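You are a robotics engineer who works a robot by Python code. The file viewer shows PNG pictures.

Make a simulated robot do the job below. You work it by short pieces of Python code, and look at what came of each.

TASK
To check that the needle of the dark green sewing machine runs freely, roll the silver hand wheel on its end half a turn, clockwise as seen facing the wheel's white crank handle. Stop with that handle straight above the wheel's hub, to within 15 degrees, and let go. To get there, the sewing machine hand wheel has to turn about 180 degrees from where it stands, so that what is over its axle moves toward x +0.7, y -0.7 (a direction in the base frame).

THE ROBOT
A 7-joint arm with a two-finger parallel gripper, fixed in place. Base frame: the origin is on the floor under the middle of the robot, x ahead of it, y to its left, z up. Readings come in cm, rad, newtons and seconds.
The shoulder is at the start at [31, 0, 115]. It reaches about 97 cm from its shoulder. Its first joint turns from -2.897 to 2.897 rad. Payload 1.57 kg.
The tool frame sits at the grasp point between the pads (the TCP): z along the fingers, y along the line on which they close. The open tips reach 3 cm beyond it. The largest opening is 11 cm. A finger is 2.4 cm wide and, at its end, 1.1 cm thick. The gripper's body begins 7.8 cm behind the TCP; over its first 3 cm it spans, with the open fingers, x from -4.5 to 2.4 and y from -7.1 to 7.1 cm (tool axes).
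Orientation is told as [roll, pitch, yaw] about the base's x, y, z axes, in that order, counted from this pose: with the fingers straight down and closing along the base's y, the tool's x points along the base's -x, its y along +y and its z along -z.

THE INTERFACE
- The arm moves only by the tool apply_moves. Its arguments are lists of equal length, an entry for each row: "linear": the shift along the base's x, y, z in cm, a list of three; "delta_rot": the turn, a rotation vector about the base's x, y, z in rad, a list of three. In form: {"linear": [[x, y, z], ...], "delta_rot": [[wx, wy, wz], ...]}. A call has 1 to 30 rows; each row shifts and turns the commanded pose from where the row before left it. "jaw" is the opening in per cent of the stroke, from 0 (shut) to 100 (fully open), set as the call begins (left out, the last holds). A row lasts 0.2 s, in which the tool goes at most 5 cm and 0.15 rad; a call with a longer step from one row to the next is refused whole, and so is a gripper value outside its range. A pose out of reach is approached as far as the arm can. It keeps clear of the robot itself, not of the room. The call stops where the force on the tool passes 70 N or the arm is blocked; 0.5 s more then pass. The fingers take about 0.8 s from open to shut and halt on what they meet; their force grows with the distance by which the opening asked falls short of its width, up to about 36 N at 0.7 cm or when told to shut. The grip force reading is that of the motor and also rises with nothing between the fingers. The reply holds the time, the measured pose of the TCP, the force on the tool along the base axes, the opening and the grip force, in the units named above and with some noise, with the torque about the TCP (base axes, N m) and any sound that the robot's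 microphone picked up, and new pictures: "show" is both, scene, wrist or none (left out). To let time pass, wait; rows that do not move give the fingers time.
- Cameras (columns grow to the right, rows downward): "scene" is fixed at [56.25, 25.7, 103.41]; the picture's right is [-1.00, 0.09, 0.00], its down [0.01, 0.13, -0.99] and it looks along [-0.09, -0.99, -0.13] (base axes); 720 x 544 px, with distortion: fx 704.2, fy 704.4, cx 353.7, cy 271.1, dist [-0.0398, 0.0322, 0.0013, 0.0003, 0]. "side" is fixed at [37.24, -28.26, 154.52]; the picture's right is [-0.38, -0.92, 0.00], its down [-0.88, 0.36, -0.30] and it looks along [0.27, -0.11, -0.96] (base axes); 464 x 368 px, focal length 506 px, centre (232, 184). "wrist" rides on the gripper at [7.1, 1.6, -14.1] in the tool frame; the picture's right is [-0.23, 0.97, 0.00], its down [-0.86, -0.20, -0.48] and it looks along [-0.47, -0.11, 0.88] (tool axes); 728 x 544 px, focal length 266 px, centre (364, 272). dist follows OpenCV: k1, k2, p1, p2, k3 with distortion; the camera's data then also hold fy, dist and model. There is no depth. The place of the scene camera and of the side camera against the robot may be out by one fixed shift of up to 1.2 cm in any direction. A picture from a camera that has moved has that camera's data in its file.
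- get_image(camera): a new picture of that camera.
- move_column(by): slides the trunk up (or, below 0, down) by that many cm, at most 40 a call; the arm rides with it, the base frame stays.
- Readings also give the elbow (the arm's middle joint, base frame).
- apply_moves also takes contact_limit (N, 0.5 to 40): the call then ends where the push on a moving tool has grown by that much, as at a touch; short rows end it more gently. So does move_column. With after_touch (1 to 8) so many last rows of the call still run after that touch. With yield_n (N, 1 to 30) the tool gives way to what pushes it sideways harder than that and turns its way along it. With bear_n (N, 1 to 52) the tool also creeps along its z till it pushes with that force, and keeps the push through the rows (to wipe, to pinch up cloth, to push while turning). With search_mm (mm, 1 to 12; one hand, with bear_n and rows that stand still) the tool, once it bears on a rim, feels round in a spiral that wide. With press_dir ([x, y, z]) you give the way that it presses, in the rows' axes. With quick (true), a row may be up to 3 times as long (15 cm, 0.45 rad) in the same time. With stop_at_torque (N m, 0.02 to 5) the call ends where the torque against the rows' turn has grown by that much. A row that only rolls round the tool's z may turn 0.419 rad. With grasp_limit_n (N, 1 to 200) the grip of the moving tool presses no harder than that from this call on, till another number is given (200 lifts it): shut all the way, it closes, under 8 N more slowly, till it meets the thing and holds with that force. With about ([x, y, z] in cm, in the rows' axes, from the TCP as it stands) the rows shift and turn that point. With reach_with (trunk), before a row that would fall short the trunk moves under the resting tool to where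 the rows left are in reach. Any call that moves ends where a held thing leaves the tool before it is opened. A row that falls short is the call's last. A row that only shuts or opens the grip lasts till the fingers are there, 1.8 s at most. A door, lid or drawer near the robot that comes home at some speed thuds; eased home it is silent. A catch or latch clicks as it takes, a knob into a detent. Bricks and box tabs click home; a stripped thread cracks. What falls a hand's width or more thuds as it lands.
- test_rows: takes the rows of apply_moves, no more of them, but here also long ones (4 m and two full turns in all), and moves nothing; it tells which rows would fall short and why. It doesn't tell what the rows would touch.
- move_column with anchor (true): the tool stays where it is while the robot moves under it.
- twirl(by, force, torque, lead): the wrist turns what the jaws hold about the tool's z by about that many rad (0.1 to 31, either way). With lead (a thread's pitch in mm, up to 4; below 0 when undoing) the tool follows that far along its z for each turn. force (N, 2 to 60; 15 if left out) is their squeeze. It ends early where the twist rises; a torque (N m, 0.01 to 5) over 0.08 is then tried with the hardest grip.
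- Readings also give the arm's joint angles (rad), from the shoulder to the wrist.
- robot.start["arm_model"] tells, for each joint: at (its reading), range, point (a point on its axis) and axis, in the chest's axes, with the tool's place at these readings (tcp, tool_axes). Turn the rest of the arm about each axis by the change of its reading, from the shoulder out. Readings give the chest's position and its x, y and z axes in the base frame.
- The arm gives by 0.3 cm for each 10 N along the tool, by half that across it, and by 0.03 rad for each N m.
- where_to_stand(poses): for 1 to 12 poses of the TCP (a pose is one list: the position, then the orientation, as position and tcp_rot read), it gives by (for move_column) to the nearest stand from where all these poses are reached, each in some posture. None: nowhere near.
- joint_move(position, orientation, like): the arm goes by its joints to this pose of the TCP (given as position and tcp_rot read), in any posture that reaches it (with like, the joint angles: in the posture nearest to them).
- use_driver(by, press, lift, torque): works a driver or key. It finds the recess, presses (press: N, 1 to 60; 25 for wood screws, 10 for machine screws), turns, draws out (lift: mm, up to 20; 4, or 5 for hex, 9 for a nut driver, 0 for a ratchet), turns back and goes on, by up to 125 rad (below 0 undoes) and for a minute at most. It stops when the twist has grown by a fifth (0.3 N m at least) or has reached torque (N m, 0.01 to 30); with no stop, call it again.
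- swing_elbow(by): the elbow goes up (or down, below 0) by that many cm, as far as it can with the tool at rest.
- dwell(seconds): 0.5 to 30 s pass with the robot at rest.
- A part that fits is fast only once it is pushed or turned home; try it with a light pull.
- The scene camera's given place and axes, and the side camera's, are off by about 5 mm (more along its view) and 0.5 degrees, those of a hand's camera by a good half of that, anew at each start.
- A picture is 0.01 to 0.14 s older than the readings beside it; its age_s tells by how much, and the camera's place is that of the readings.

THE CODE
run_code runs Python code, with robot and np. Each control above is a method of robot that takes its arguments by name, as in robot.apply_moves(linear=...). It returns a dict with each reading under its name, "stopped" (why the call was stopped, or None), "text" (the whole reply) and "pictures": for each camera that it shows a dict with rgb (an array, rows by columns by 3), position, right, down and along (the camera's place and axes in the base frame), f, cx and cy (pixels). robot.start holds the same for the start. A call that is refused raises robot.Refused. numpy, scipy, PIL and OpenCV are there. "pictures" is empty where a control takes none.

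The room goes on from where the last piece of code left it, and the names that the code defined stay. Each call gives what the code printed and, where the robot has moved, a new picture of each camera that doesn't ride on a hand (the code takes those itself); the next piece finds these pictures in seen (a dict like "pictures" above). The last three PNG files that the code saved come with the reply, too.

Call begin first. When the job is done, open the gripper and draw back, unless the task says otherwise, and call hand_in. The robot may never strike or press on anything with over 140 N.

Request:
begin()

```text
The code runs in /workdir/runs/start0.
time: 0.0
position: [37.04, -33.94, 95.8]
tcp_rot: [-0.001, 0.0, 0.0]
contact_force: [-0.4, 0.3, 0.4]
wrist_torque: [0.04, 0.03, 0.0]
width: 11.0
grip_force: 0.1
joint angles: [2.379, 1.288, -1.227, 2.358, 1.606, -2.011, -0.063]
elbow: [6.66, -27.84, 105.52]
trunk travel left (down, up): [-32.5, 28.5]
chest position: [31.01, -0.07, 114.85]
chest axes: [[1.0, -0.0002, -0.0001], [0.0002, 1.0, 0.0006], [0.0001, -0.0006, 1.0]]
at 0 s; pictures: scene, side
```

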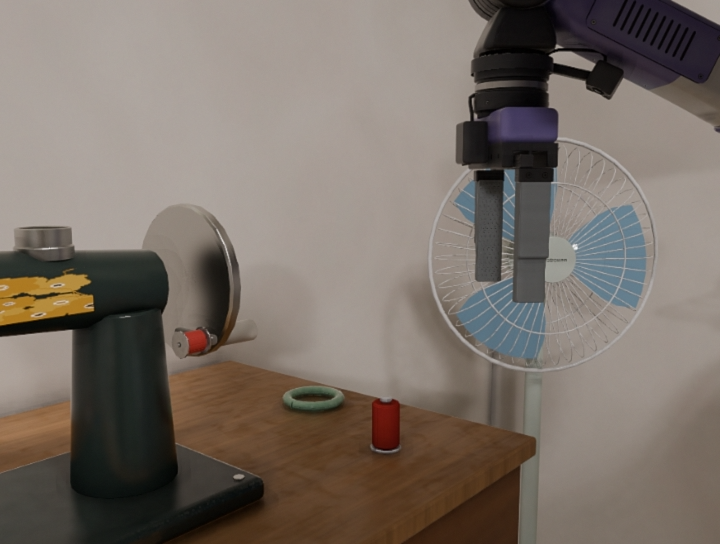

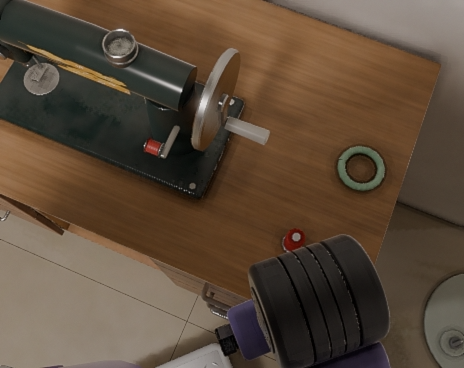

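```python
from PIL import Image
import cv2, json
print({k:v for k,v in robot.start.items() if k not in ('pictures','text')})
print(robot.start['text'])
P={}
for c in ['scene','side','wrist']:
    r=robot.get_image(camera=c)
    p=r['pictures'][c]; P[c]=p
    print(c,{k:v for k,v in p.items() if k!='rgb'})
Image.fromarray(P['scene']['rgb'][180:400,120:340]).resize((1100,1100),Image.BICUBIC).save('a.png')
Image.fromarray(P['side']['rgb'][20:220,120:320]).resize((1000,1000),Image.BICUBIC).save('b.png')
Image.fromarray(P['wrist']['rgb']).save('c.png')
```

```text
{'stopped': None, 'time': 0.0, 'position': [37.04, -33.94, 95.8], 'tcp_rot': [-0.001, 0.0, 0.0], 'contact_force': [-0.4, 0.3, 0.4], 'wrist_torque': [0.04, 0.03, 0.0], 'width': 11.0, 'grip_force': 0.1, 'joint angles': [2.379, 1.288, -1.227, 2.358, 1.606, -2.011, -0.063], 'elbow': [6.66, -27.84, 105.52], 'trunk travel left (down, up)': [-32.5, 28.5], 'chest position': [31.01, -0.07, 114.85], 'chest axes': [[1.0, -0.0002, -0.0001], [0.0002, 1.0, 0.0006], [0.0001, -0.0006, 1.0]], 'arm_model': {'at': [2.37958, 1.28875, -1.22766, 2.35777, 1.60658, -2.0101, -0.06283], 'range': [[-2.86234, 2.86234], [-1.46608, 2.16421], [-2.56563, 2.56563], [0.03491, 2.56563], [-2.86234, 2.86234], [-2.00713, 2.00713], [-3.00197, 3.00197]], 'point': [[-0.01, 0.08, 10.08], [-0.01, 0.07, 0.08], [-7.97, -7.52, -3.1], [-24.31, -28.07, -9.3], [-14.83, -32.48, -4.57], [5.96, -33.78, 5.22], [5.96, -33.79, -1.78]], 'axis': [[0.0001, -0.0006, -1.0], [-0.6904, 0.7234, -0.0005], [-0.6948, -0.6633, -0.278], [-0.422, 0.063, 0.9044], [0.9032, -0.0567, 0.4254], [-0.063, -0.998, 0.0007], [0.0001, -0.0007, -1.0]], 'slides': [False, False, False, False, False, False, False], 'tcp': [5.96, -33.8, -19.08], 'tool_axes': [[-1.0, 0.0001, -0.0001], [0.0001, 1.0, -0.0007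], [0.0001, -0.0007, -1.0]]}}
time: 0.0
position: [37.04, -33.94, 95.8]
tcp_rot: [-0.001, 0.0, 0.0]
contact_force: [-0.4, 0.3, 0.4]
wrist_torque: [0.04, 0.03, 0.0]
width: 11.0
grip_force: 0.1
joint angles: [2.379, 1.288, -1.227, 2.358, 1.606, -2.011, -0.063]
elbow: [6.66, -27.84, 105.52]
trunk travel left (down, up): [-32.5, 28.5]
chest position: [31.01, -0.07, 114.85]
chest axes: [[1.0, -0.0002, -0.0001], [0.0002, 1.0, 0.0006], [0.0001, -0.0006, 1.0]]
scene {'position': array([ 56.25,  25.7 , 103.41]), 'right': array([-0.9963,  0.0862,  0.    ]), 'down': array([ 0.0113,  0.1307, -0.9914]), 'along': array([-0.0855, -0.9877, -0.1312]), 'f': 704.2, 'cx': 353.7, 'cy': 271.1, 'fy': 704.4, 'dist': array([-0.0398,  0.0322,  0.0013,  0.0003,  0.    ]), 'model': 'radial', 'age_s': 0.111}
side {'position': array([ 37.24, -28.26, 154.52]), 'right': array([-0.3807, -0.9247,  0.    ]), 'down': array([-0.8833,  0.3636, -0.2958]), 'along': array([ 0.2736, -0.1126, -0.9552]), 'f': 505.5, 'cx': 232.0, 'cy': 184.0, 'age_s': 0.128}
wrist {'position': array([ 29.98, -32.33, 109.74]), 'right': array([2.291e-01, 9.735e-01, 6.000e-04]), 'down': array([ 0.8547, -0.2014,  0.4784]), 'along': array([ 0.4659, -0.109 , -0.8781]), 'f': 266.2, 'cx': 364.0, 'cy': 272.0, 'age_s': 0.11}
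at 0 s; pictures: a.png, b.png, c.png
```

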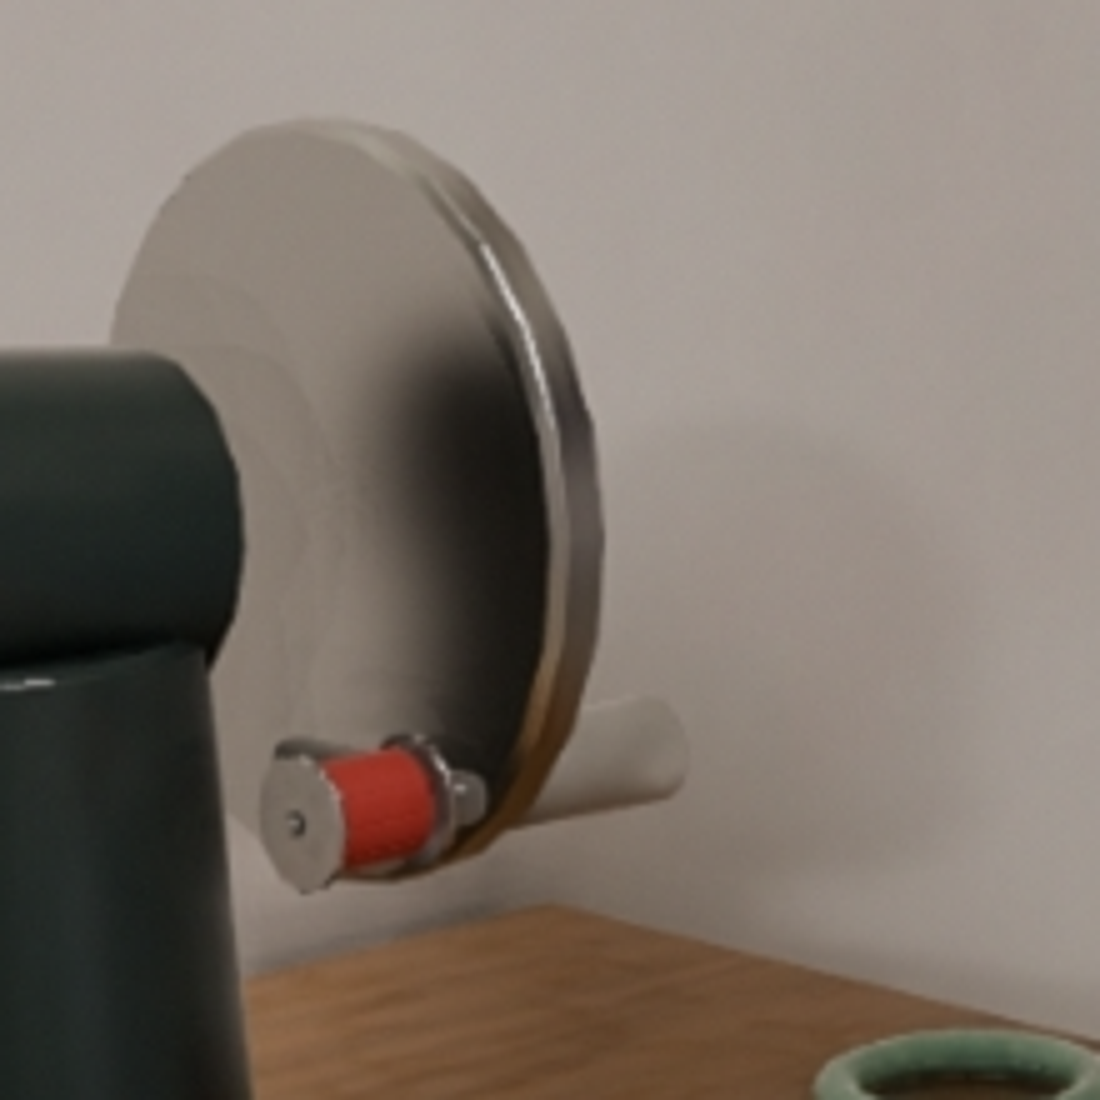

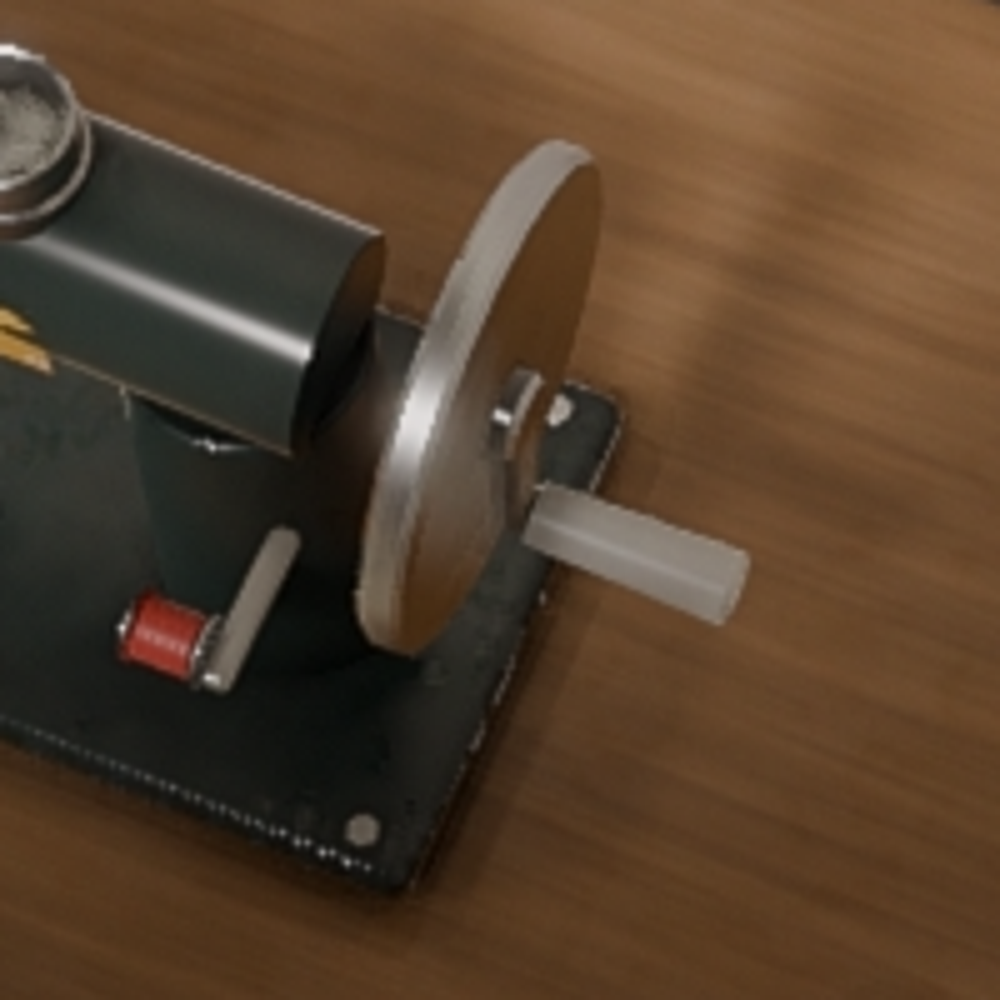

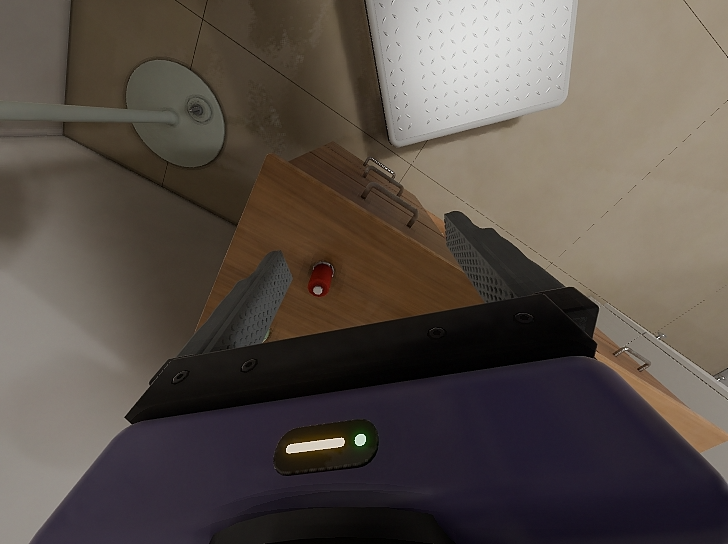

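```python
np.set_printoptions(precision=3,suppress=True)
def ray(p,u,v):
    if 'dist' in p:
        K=np.array([[p['f'],0,p['cx']],[0,p['fy'],p['cy']],[0,0,1]])
        x,y=cv2.undistortPoints(np.array([[[u,v]]],float),K,np.array(p['dist']))[0,0]
    else: x,y=(u-p['cx'])/p['f'],(v-p['cy'])/p['f']
    d=p['along']+x*p['right']+y*p['down']
    return np.array(p['position']),d/np.linalg.norm(d)
def proj(p,X):
    X=np.atleast_2d(X)-p['position']
    c=np.stack([X@p['right'],X@p['down'],X@p['along']],1)
    K=np.array([[p['f'],0,p['cx']],[0,p.get('fy',p['f']),p['cy']],[0,0,1]])
    return cv2.projectPoints(c,np.zeros(3),np.zeros(3),K,np.array(p.get('dist',np.zeros(5))))[0][:,0]
def tri(*obs):
    A=np.zeros((3,3));b=np.zeros(3);R=[ray(*o) for o in obs]
    for o,d in R:
        M=np.eye(3)-np.outer(d,d);A+=M;b+=M@o
    X=np.linalg.solve(A,b)
    return X,[round(float(np.linalg.norm(np.cross(X-o,d))),2) for o,d in R]
S,D,W=P['scene'],P['side'],P['wrist']
print('handle end',tri((S,120+665/5,180+745/5),(D,120+735/5,20+590/5)))
print('spool top',tri((S,386,399),(D,296,237),(W,318,291)))
print('ring',tri((S,313,398),(D,361,168)))
print('bobbin',tri((S,120+375/5,180+808/5),(D,120+165/5,20+638/5)))
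print('cup',tri((S,43,229),(D,119,45)))
print('table corner',tri((S,231,361),(D,441,65)))
print('table corner2',tri((S,535,437),(W,268,153)))
print('screw',tri((S,238,477),(D,192,186)))
```

```text
handle end (array([ 60.383, -43.133,  88.643]), [0.1, 0.1])
spool top (array([ 46.945, -42.446,  81.099]), [0.24, 0.19, 0.4])
ring (array([ 54.042, -57.889,  76.684]), [0.02, 0.02])
bobbin (array([ 64.001, -27.878,  91.053]), [0.18, 0.18])
cup (array([ 74.994, -28.63 ,  99.669]), [0.01, 0.01])
table corner (array([ 65.943, -79.812,  75.847]), [0.09, 0.09])
table corner2 (array([ 30.427, -43.934,  76.059]), [0.45, 0.45])
screw (array([ 61.11 , -31.281,  78.467]), [0.01, 0.01])
at 0 s; pictures: none, as the robot has not moved
```

```python
from scipy.optimize import least_squares
def sa(l): return np.array([(120+(x+.5)/5-.5,180+(y+.5)/5-.5) for x,y in l])
def sb(l): return np.array([(120+(x+.5)/5-.5,20+(y+.5)/5-.5) for x,y in l])
S_in=sa([(112,335),(135,250),(185,178),(240,135),(290,120),(250,845),(320,878)])
S_out=sa([(410,138),(470,190),(540,290),(590,415),(603,530),(595,640),(570,740),(520,820),(450,862)])
D_out=sb([(590,160),(603,190),(597,260),(580,330),(470,600),(440,640),(415,655),(400,620),(405,540),(425,440),(460,340),(510,240),(560,175)])
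D_in=sb([(550,141),(510,178),(470,245),(430,320),(400,400),(375,490),(360,580),(362,630)])
th=np.linspace(0,2*np.pi,1500)
def circ(C,a,R,off):
    n=np.array([np.cos(a),np.sin(a),0]);u=np.array([-np.sin(a),np.cos(a),0])
    return C+off*n+R*(np.outer(np.cos(th),u)+np.outer(np.sin(th),[0,0,1]))
def dist(p,c,pts):
    q=proj(p,c);return np.array([np.min(np.linalg.norm(q-x,axis=1)) for x in pts])
def res(x):
    C=x[:3];a,R,t=x[3:6]
    return np.concatenate([dist(S,circ(C,a,R,-t),S_in),dist(S,circ(C,a,R,0),S_out),dist(D,circ(C,a,R,0),D_out),dist(D,circ(C,a,R,-t),D_in)])
f=least_squares(res,[64.5,-38.5,95,np.radians(-135),7,1.1],diff_step=1e-4)
print(f.x,np.degrees(f.x[3]),f.fun)
C=f.x[:3];a=f.x[3];n=np.array([np.cos(a),np.sin(a),0]);u=np.array([-np.sin(a),np.cos(a),0])
H=tri((S,*sa([(665,745)])[0]),(D,*sb([(735,590)])[0]))[0]
print(n,u,(H-C)@n,(H-C)@u,(H-C)[2])
for nm,p,o,sz in (('a',S,(120,180),220),('b',D,(120,20),200)):
    im=np.array(Image.fromarray(p['rgb'][o[1]:o[1]+sz,o[0]:o[0]+sz]).resize((sz*5,sz*5),Image.BICUBIC))
    for off in (0,-f.x[5]):
        for q in proj(p,circ(C,a,f.x[4],off))[::15]:
            cv2.circle(im,tuple(int(v) for v in (q-o+.5)*5),2,(0,255,0),-1)
    for q in proj(p,np.array([C+n*k for k in range(-10,3)]+[H-n*k for k in range(0,7)])):
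        cv2.circle(im,tuple(int(v) for v in (q-o+.5)*5),3,(0,0,255),-1)
    Image.fromarray(im).save(nm+'.png')
```

```text
[ 65.516 -38.181  94.304  -2.365   6.835   0.966] -135.49858886882598 [0.852 0.069 0.682 0.183 0.626 0.629 0.273 0.243 0.908 0.721 0.545 0.19
 0.196 0.369 0.189 1.028 0.277 0.107 0.417 0.433 1.191 1.063 0.34  1.355
 0.303 1.162 1.56  1.135 0.114 0.817 0.088 0.194 0.619 0.469 0.109 0.199
 0.117]
[-0.713 -0.701  0.   ] [ 0.701 -0.713  0.   ] 7.070580237417441 -0.06234255509949469 -5.6081783140410835
at 0 s; pictures: a.png, b.png
```

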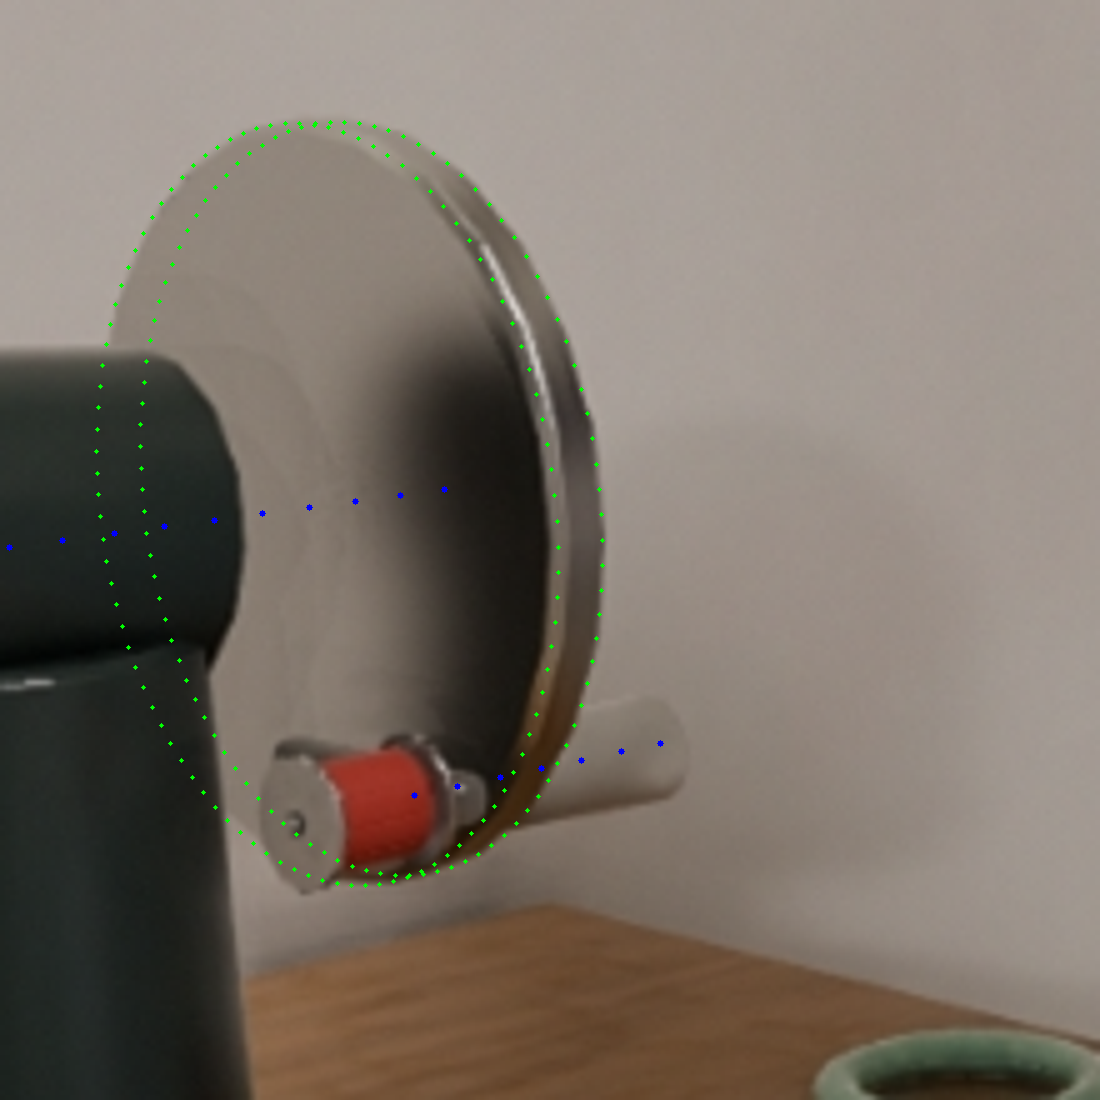

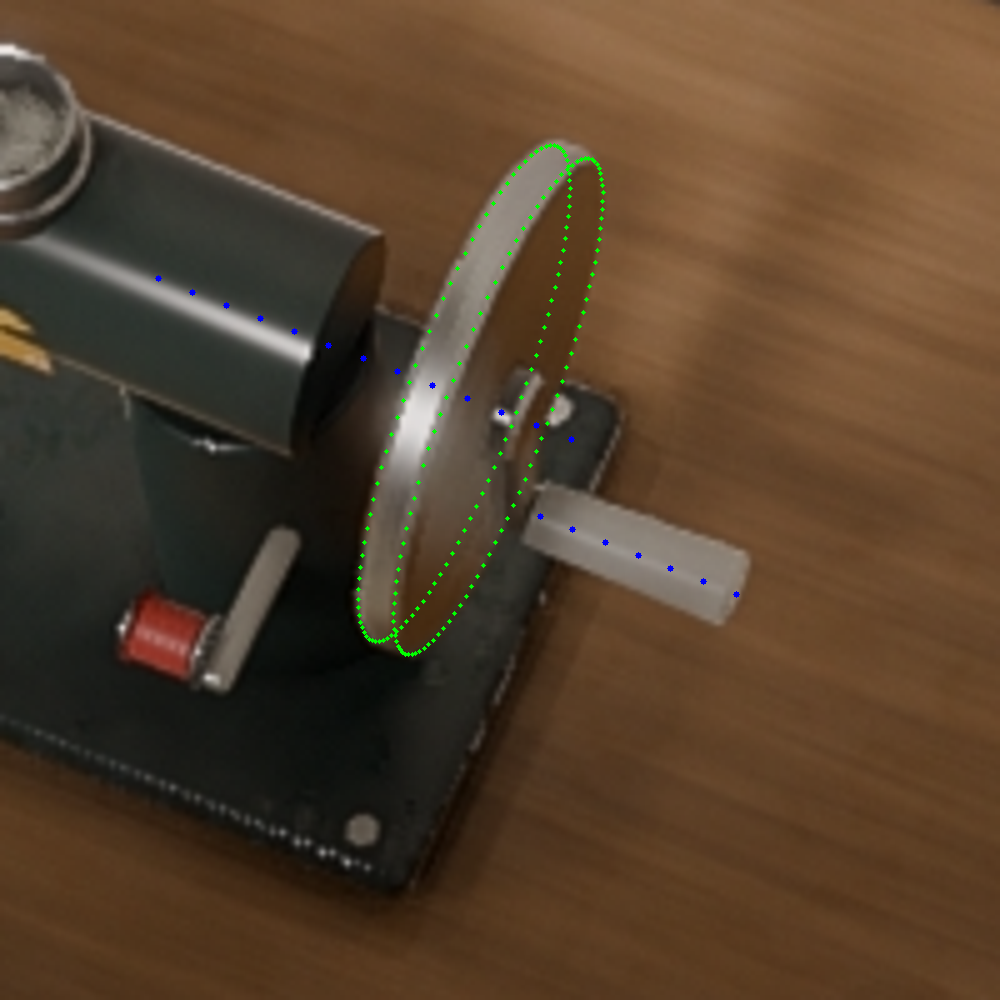

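```python
from scipy.spatial.transform import Rotation as Rot
R0=np.diag([-1.,1,-1]);Z=np.array([0,0,1.])
def Rof(r): return Rot.from_euler('xyz',r['tcp_rot']).as_matrix()@R0
def eul(R): return Rot.from_matrix(R@R0.T).as_euler('xyz')
def Rt(t):
    # t: lean in deg of the fingers from straight down toward +u ; tool x = n
    z=-Z*np.cos(np.radians(t))+u*np.sin(np.radians(t));return np.stack([n,np.cross(z,n),z],1)
last=robot.start
def rows_to(p0,Ra,p1,Rb,step=2.5,rs=0.1):
    d=np.array(p1)-p0;w=Rot.from_matrix(Rb@Ra.T).as_rotvec()
    k=int(max(1,np.ceil(np.linalg.norm(d)/step),np.ceil(np.linalg.norm(w)/rs)))
    return [(d/k).tolist()]*k,[(w/k).tolist()]*k
def brief(r):
    print({k:r.get(k) for k in ('stopped','position','tcp_rot','contact_force','wrist_torque','width','grip_force','joint angles','elbow')})
def goto(p,R,step=2.5,rs=0.1,**kw):
    global last
    L,Wr=rows_to(np.array(last['position']),Rof(last),p,R,step,rs)
    for i in range(0,len(L),30):
        last=robot.apply_moves(linear=L[i:i+30],delta_rot=Wr[i:i+30],**kw)
        if last['stopped']: break
    brief(last);return last
def test(poses):
    p=np.array(last['position']);R=Rof(last);L=[];Wr=[]
    for q,Q in poses:
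        l,w=rows_to(p,R,q,Q,1000,10);L+=l;Wr+=w;p,R=q,Q
    print(robot.test_rows(linear=L,delta_rot=Wr)['text'])
def hp(phi,nn=5,r=5.6): # phi: deg turned clockwise from the bottom
    return C+nn*n-r*(np.cos(np.radians(phi))*Z+np.sin(np.radians(phi))*u)
view=C+12*n+Z*10
test([(view,Rt(0))])
for ps in ([(view,Rt(0))],[(hp(f_),Rt(60-f_)) for f_ in (0,30,60,90)],[(hp(90+f_),Rt(60-f_)) for f_ in (0,30,60,90)],[(hp(f_),Rt(90-f_)) for f_ in range(0,181,30)]):
    print(robot.where_to_stand(poses=[list(map(float,p))+list(map(float,eul(R))) for p,R in ps])['text'])
```

```text
every row is in reach
by: 0.0
by: 0.0
by: 10.0
by: None
at 0 s; pictures: scene, side
```

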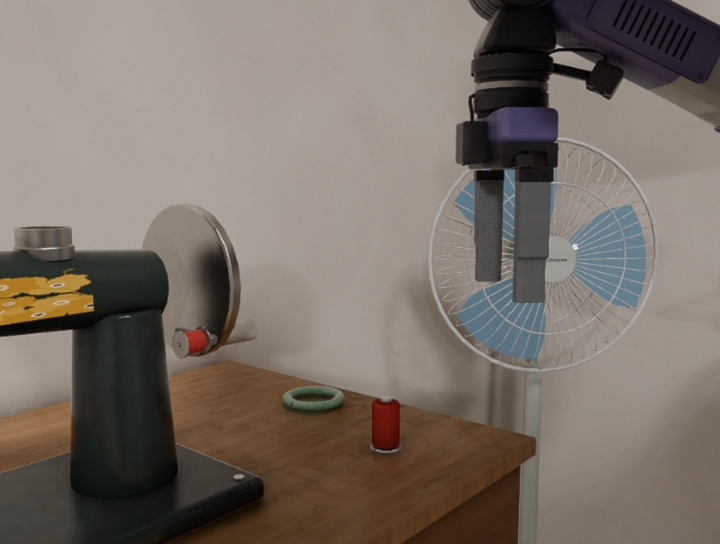

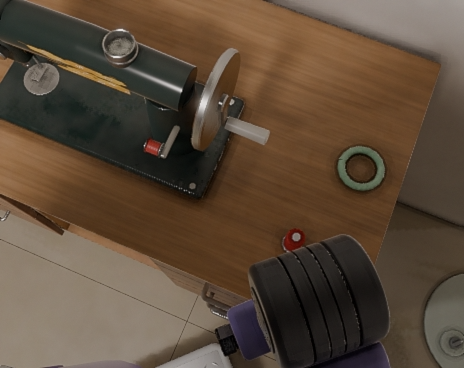

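```python
last=robot.move_column(by=12);brief(last)
test([(view,Rt(0))])
goto(view,Rt(0),contact_limit=10)
def snap(name='c.png',cam='wrist',scale=1.5):
    p=robot.get_image(camera=cam)['pictures'][cam]
    im=Image.fromarray(p['rgb']);im.resize((int(im.width*scale),int(im.height*scale)),Image.BICUBIC).save(name);return p
W1=snap();L1=last
```

```text
{'stopped': None, 'position': [37.02, -33.85, 107.73], 'tcp_rot': [0.001, 0.0, 0.0], 'contact_force': [-0.3, 0.0, -0.1], 'wrist_torque': [0.01, 0.02, -0.01], 'width': 11.0, 'grip_force': 0.1, 'joint angles': [2.379, 1.29, -1.227, 2.358, 1.607, -2.009, -0.061], 'elbow': [6.57, -28.31, 117.62]}
every row is in reach
{'stopped': None, 'position': [56.73, -46.41, 104.46], 'tcp_rot': [0.004, 0.002, 0.778], 'contact_force': [0.4, -0.2, 0.4], 'wrist_torque': [-0.03, 0.03, 0.01], 'width': 11.0, 'grip_force': 0.0, 'joint angles': [1.85, 1.531, -1.477, 1.707, 1.545, -1.672, -0.923], 'elbow': [24.2, -37.65, 125.54]}
at 13 s; pictures: scene, side, c.png
```

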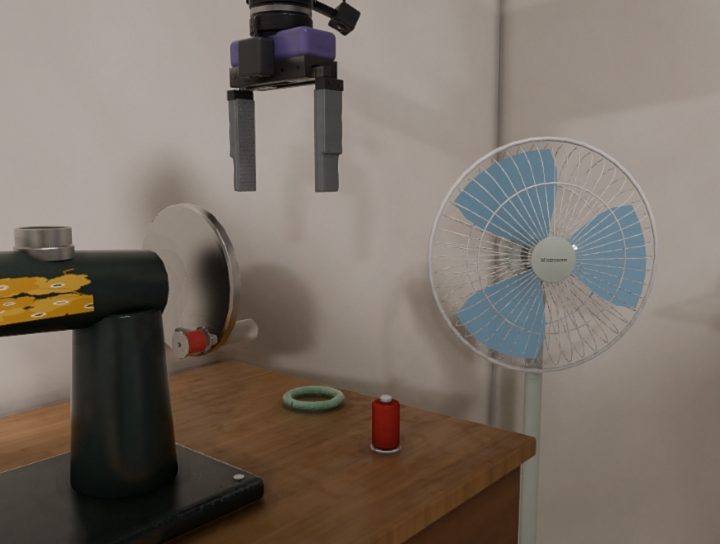

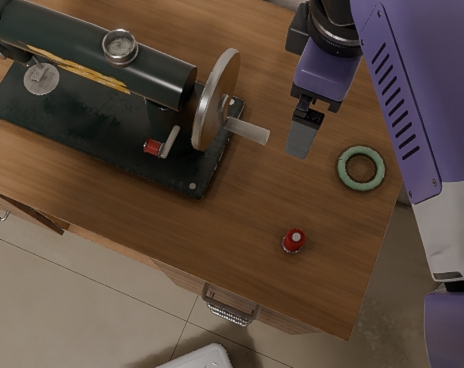

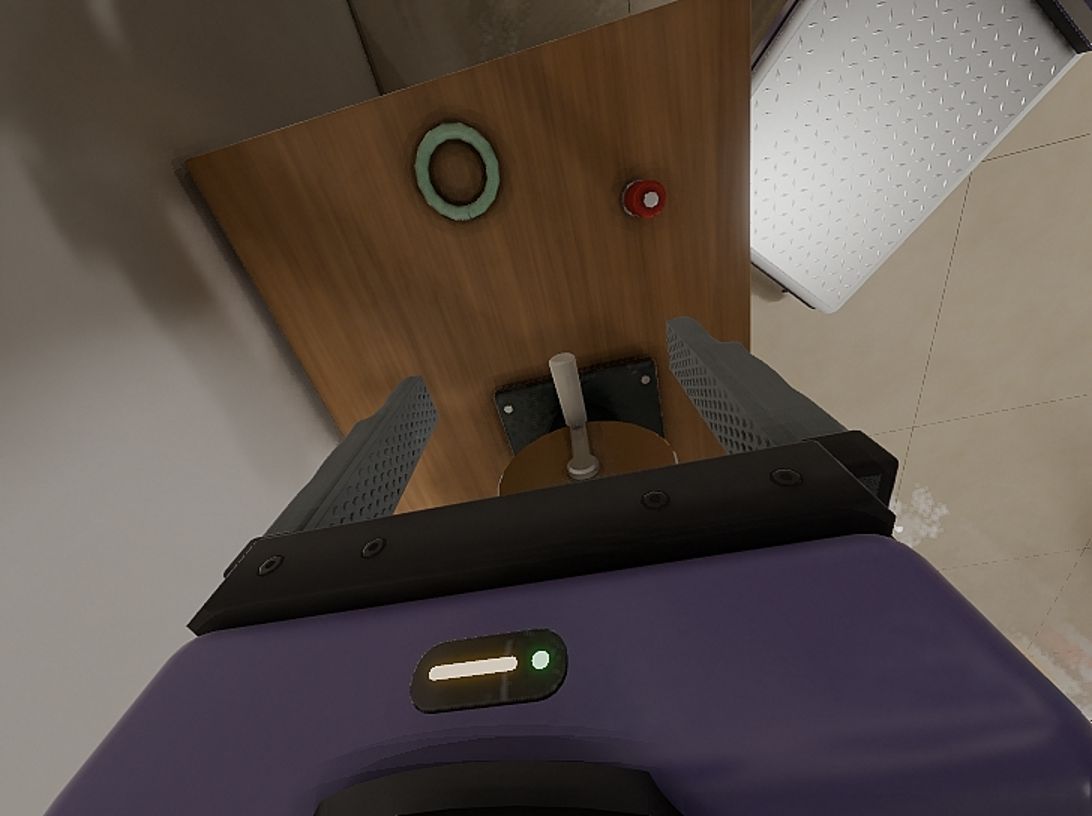

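```python
def tips(r):
    R=Rof(r);p=np.array(r['position']);w=r['width']/2
    return np.array([p+R@np.array([x,s*y,3]) for s in (1,-1) for y in (w,w+1.1) for x in (-1.2,1.2)])
def crop(p,box,s,name,pts=()):
    x0,y0,x1,y1=box
    im=np.array(Image.fromarray(p['rgb'][y0:y1,x0:x1]).resize(((x1-x0)*s,(y1-y0)*s),Image.BICUBIC))
    for X,col in pts:
        for q in proj(p,X):
            if np.all(np.abs(q)<5000): cv2.circle(im,tuple(int(v) for v in (q-[x0,y0]+.5)*s),2,col,-1)
    Image.fromarray(im).save(name)
G=(0,255,0);B=(0,0,255);RD=(255,0,0)
S1,D1=seen['scene'],seen['side']
crop(S1,(210,110,360,210),7,'a.png',[(tips(last),G)])
crop(D1,(250,80,350,180),8,'b.png',[(tips(last),G)])
crop(W1,(260,190,480,340),5,'c.png',[(tips(last),G),(circ(C,a,6.835,0)[::20],G),(np.array([H,H-6*n,C,C+n]),B)])
print(proj(S1,tips(last)),proj(D1,tips(last)))
```

```text
[[319.287 198.436]
 [336.125 197.842]
 [327.8   198.603]
 [344.589 198.   ]
 [243.206 196.991]
 [260.248 196.469]
 [236.403 196.865]
 [253.442 196.35 ]] [[286.466 150.757]
 [306.534 158.623]
 [282.898 159.235]
 [303.057 167.187]
 [320.151  70.712]
 [339.354  77.796]
 [323.332  63.153]
 [342.452  70.165]]
at 13 s; pictures: a.png, b.png, c.png
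```

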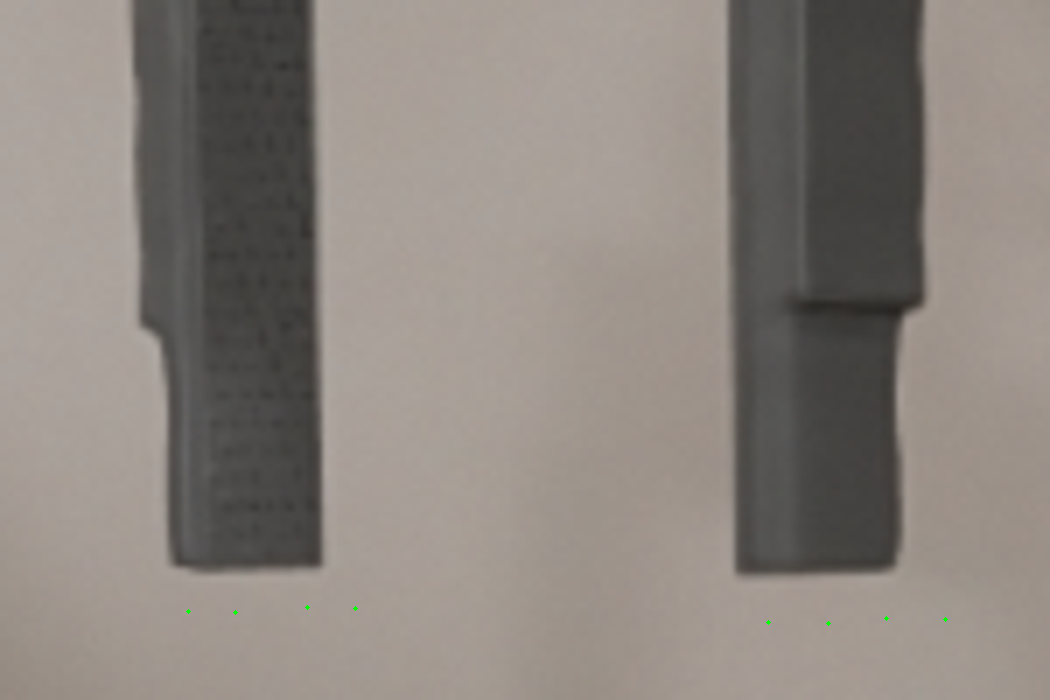

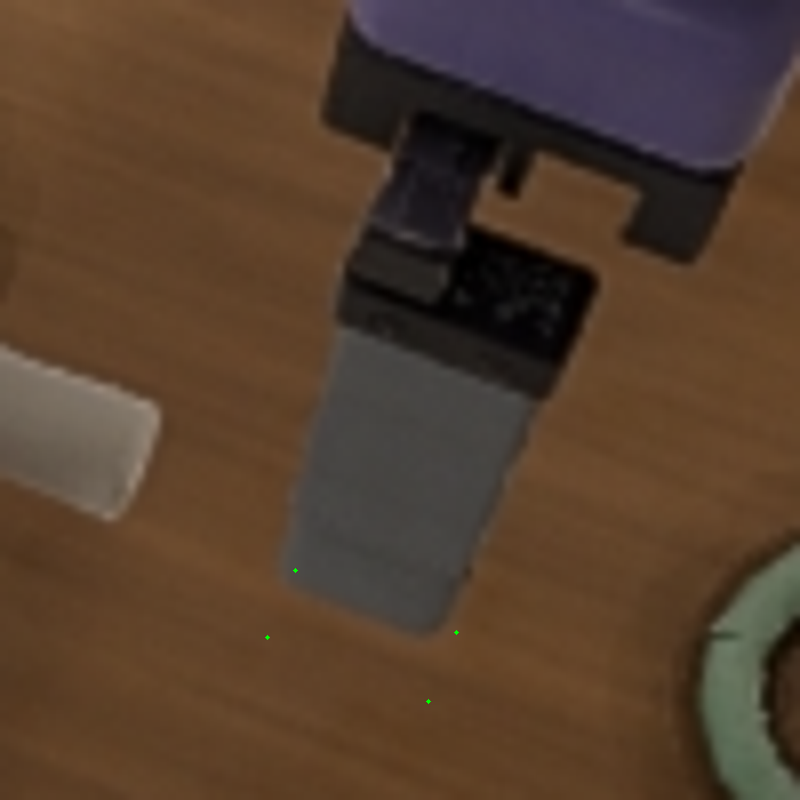

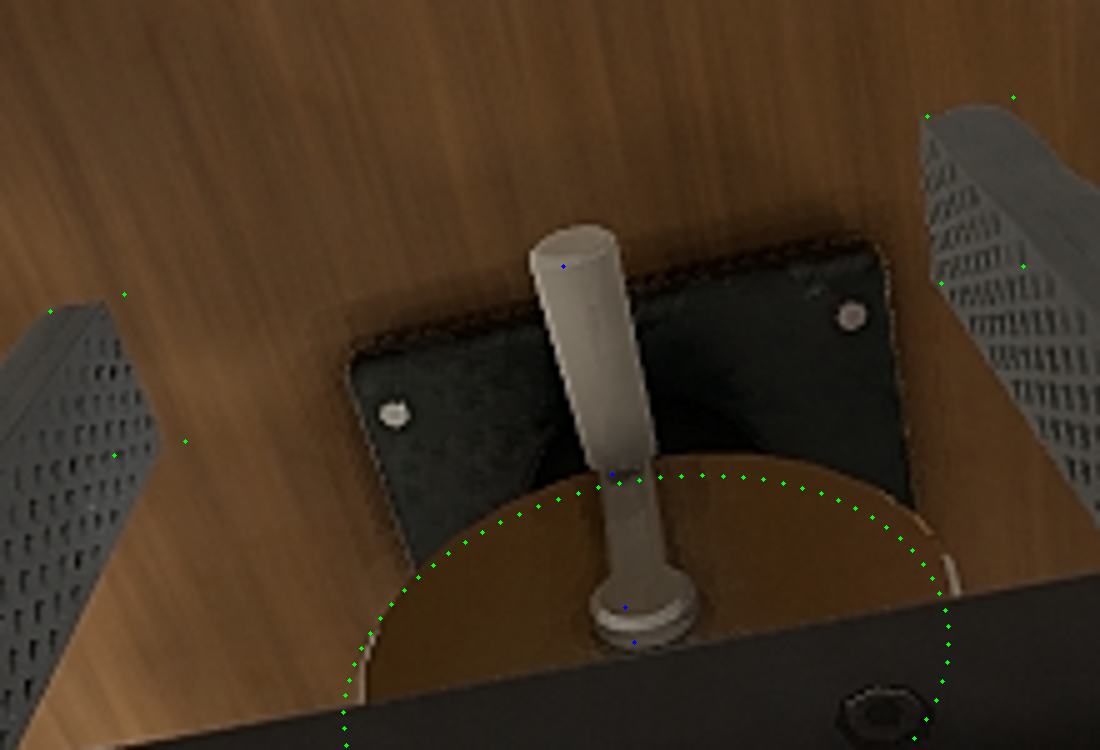

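```python
delta=np.array([0.46,-0.41,0.68])
Capp=C.copy();C=Capp-delta;H=H-delta
print(C)
pre=hp(0,11)
for t0 in (60,75,90):
    print(t0)
    test([(pre+Z*4,Rt(t0)),(pre,Rt(t0))]+[(hp(f_),Rt(t0-f_)) for f_ in range(0,91,15)]+[(hp(90+f_),Rt(t0-f_)) for f_ in range(0,91,15)])
```

```text
[ 65.056 -37.771  93.624]
60
every row is in reach
75
every row is in reach
90
every row is in reach
at 13 s; pictures: scene, side
```

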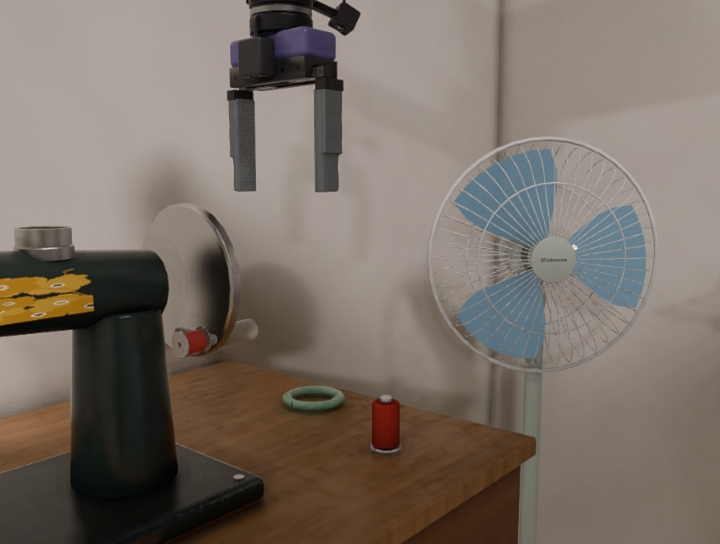

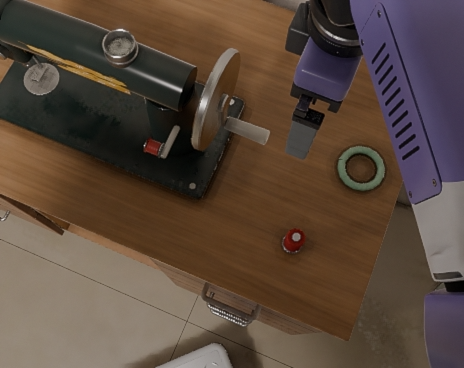

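```python
goto(pre+Z*7+n,Rt(30),contact_limit=8)
W2=snap('a.png');L2=last
goto(pre+Z*3,Rt(65),contact_limit=8)
goto(pre,Rt(65),contact_limit=8,jaw=60)
W3=snap('b.png');L3=last
```

```text
{'stopped': None, 'position': [56.61, -46.27, 94.97], 'tcp_rot': [-0.529, 0.001, 0.779], 'contact_force': [0.2, 0.8, 0.2], 'wrist_torque': [0.01, 0.04, -0.01], 'width': 11.0, 'grip_force': 0.0, 'joint angles': [2.15, 1.265, -1.67, 2.107, 0.885, -1.262, -0.771], 'elbow': [14.34, -32.33, 114.85]}
{'stopped': None, 'position': [57.33, -45.54, 91.12], 'tcp_rot': [-1.133, -0.005, 0.771], 'contact_force': [-0.4, -1.3, 0.8], 'wrist_torque': [0.01, -0.03, -0.01], 'width': 11.0, 'grip_force': 0.0, 'joint angles': [2.553, 0.852, -1.997, 2.171, 0.03, -0.756, -0.747], 'elbow': [9.96, -18.55, 100.51]}
{'stopped': None, 'position': [56.96, -45.45, 88.2], 'tcp_rot': [-1.135, -0.003, 0.777], 'contact_force': [0.1, -0.5, -0.1], 'wrist_torque': [-0.03, -0.01, 0.02], 'width': 6.59, 'grip_force': 0.1, 'joint angles': [2.587, 0.824, -2.051, 2.11, -0.019, -0.681, -0.744], 'elbow': [9.99, -17.01, 99.3]}
at 21 s; pictures: scene, side, a.png, b.png
```

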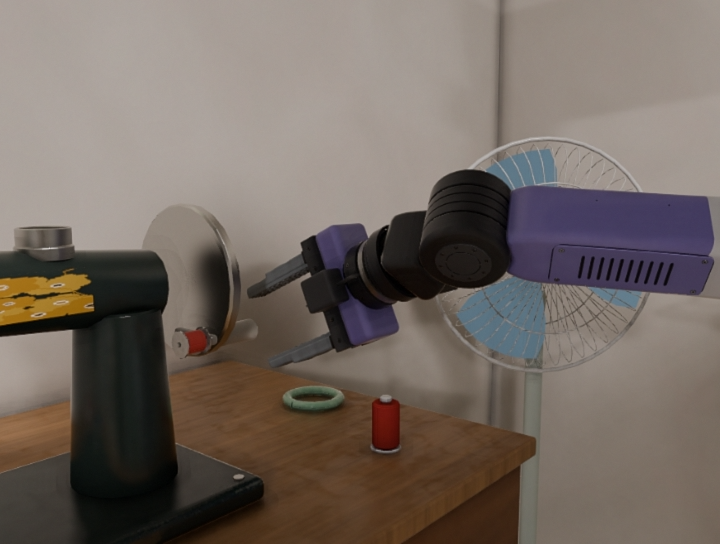

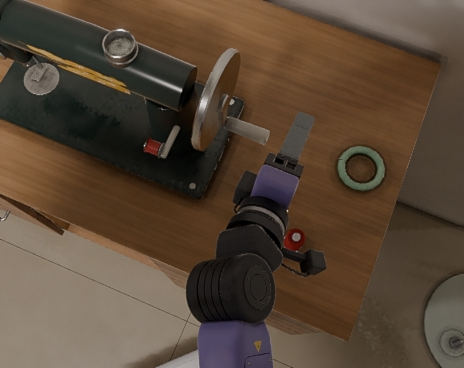

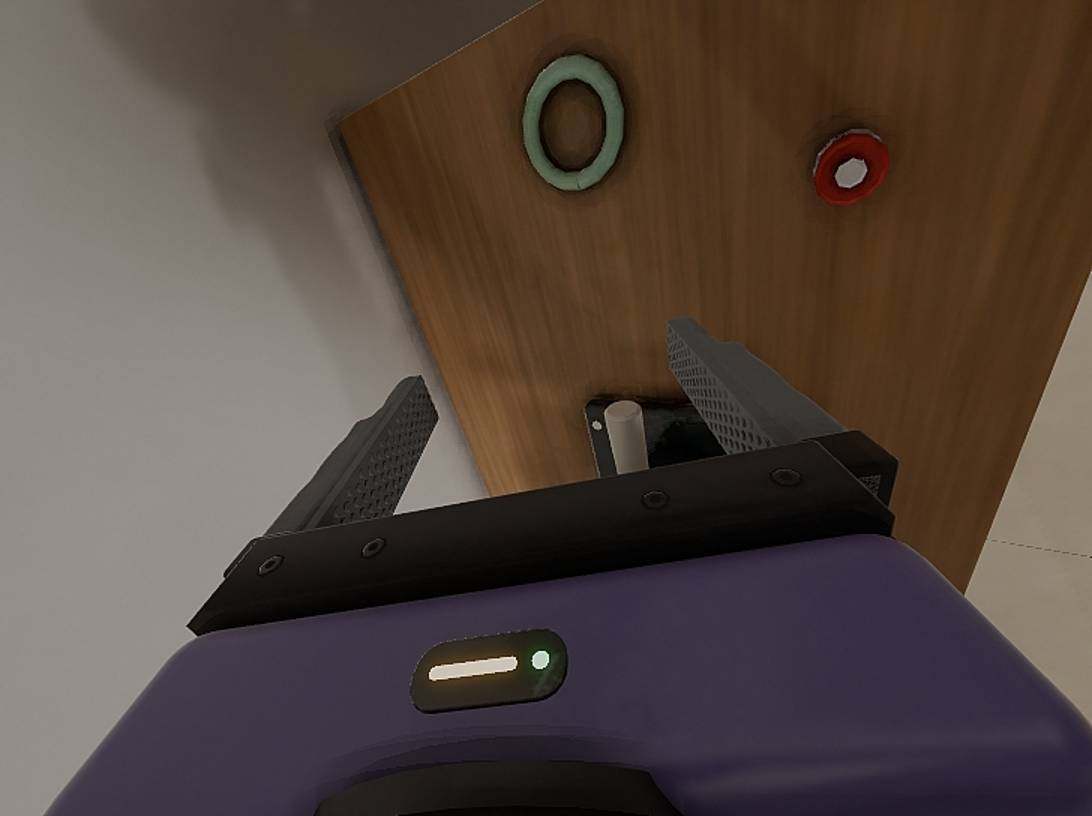

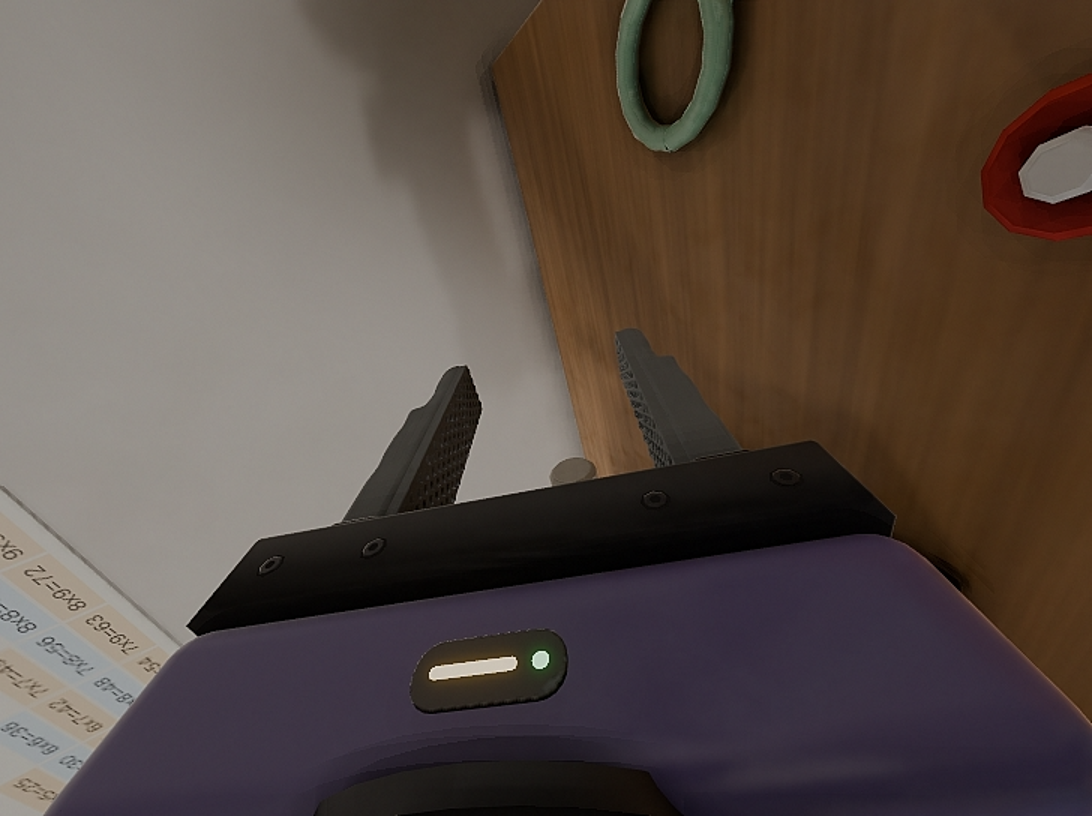

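```python
def w15(x,y): return ((x+.5)/1.5-.5,(y+.5)/1.5-.5)
X,e=tri((W1,260+574.5/5-.5,190+246.5/5-.5),(W2,*w15(623,410)),(W3,*w15(573,471)))
print(X,e,H)
def loc(X,c=None):
    d=np.array(X)-(C if c is None else c);return np.array([d@n,d@u,d[2]])
print(loc(X),loc(H),loc(last['position']))
print('spool',tri((W1,*w15(651,200)),(W2,*w15(851,173)),(W3,*w15(1062,165))))
print('ring',tri((W1,*w15(457,171)),(W2,*w15(574,122))))
S3,D3=seen['scene'],seen['side']
crop(S3,(200,260,340,380),7,'a.png',[(tips(last)+delta,G),(np.array([H+delta]),B)])
crop(D3,(220,90,330,180),8,'b.png',[(tips(last)+delta,G),(np.array([H+delta]),B)])
crop(W3,(280,200,460,340),6,'c.png',[(tips(last),G),(np.array([H]),B)])
```

```text
[ 60.219 -42.94   87.589] [0.07, 0.06, 0.03] [ 59.97  -42.682  88.016]
[ 7.073  0.297 -6.035] [ 7.071 -0.062 -5.608] [11.157 -0.198 -5.424]
spool (array([ 46.513, -42.455,  80.498]), [0.08, 0.09, 0.02])
ring (array([ 53.404, -58.24 ,  75.122]), [0.11, 0.11])
at 21 s; pictures: a.png, b.png, c.png
```

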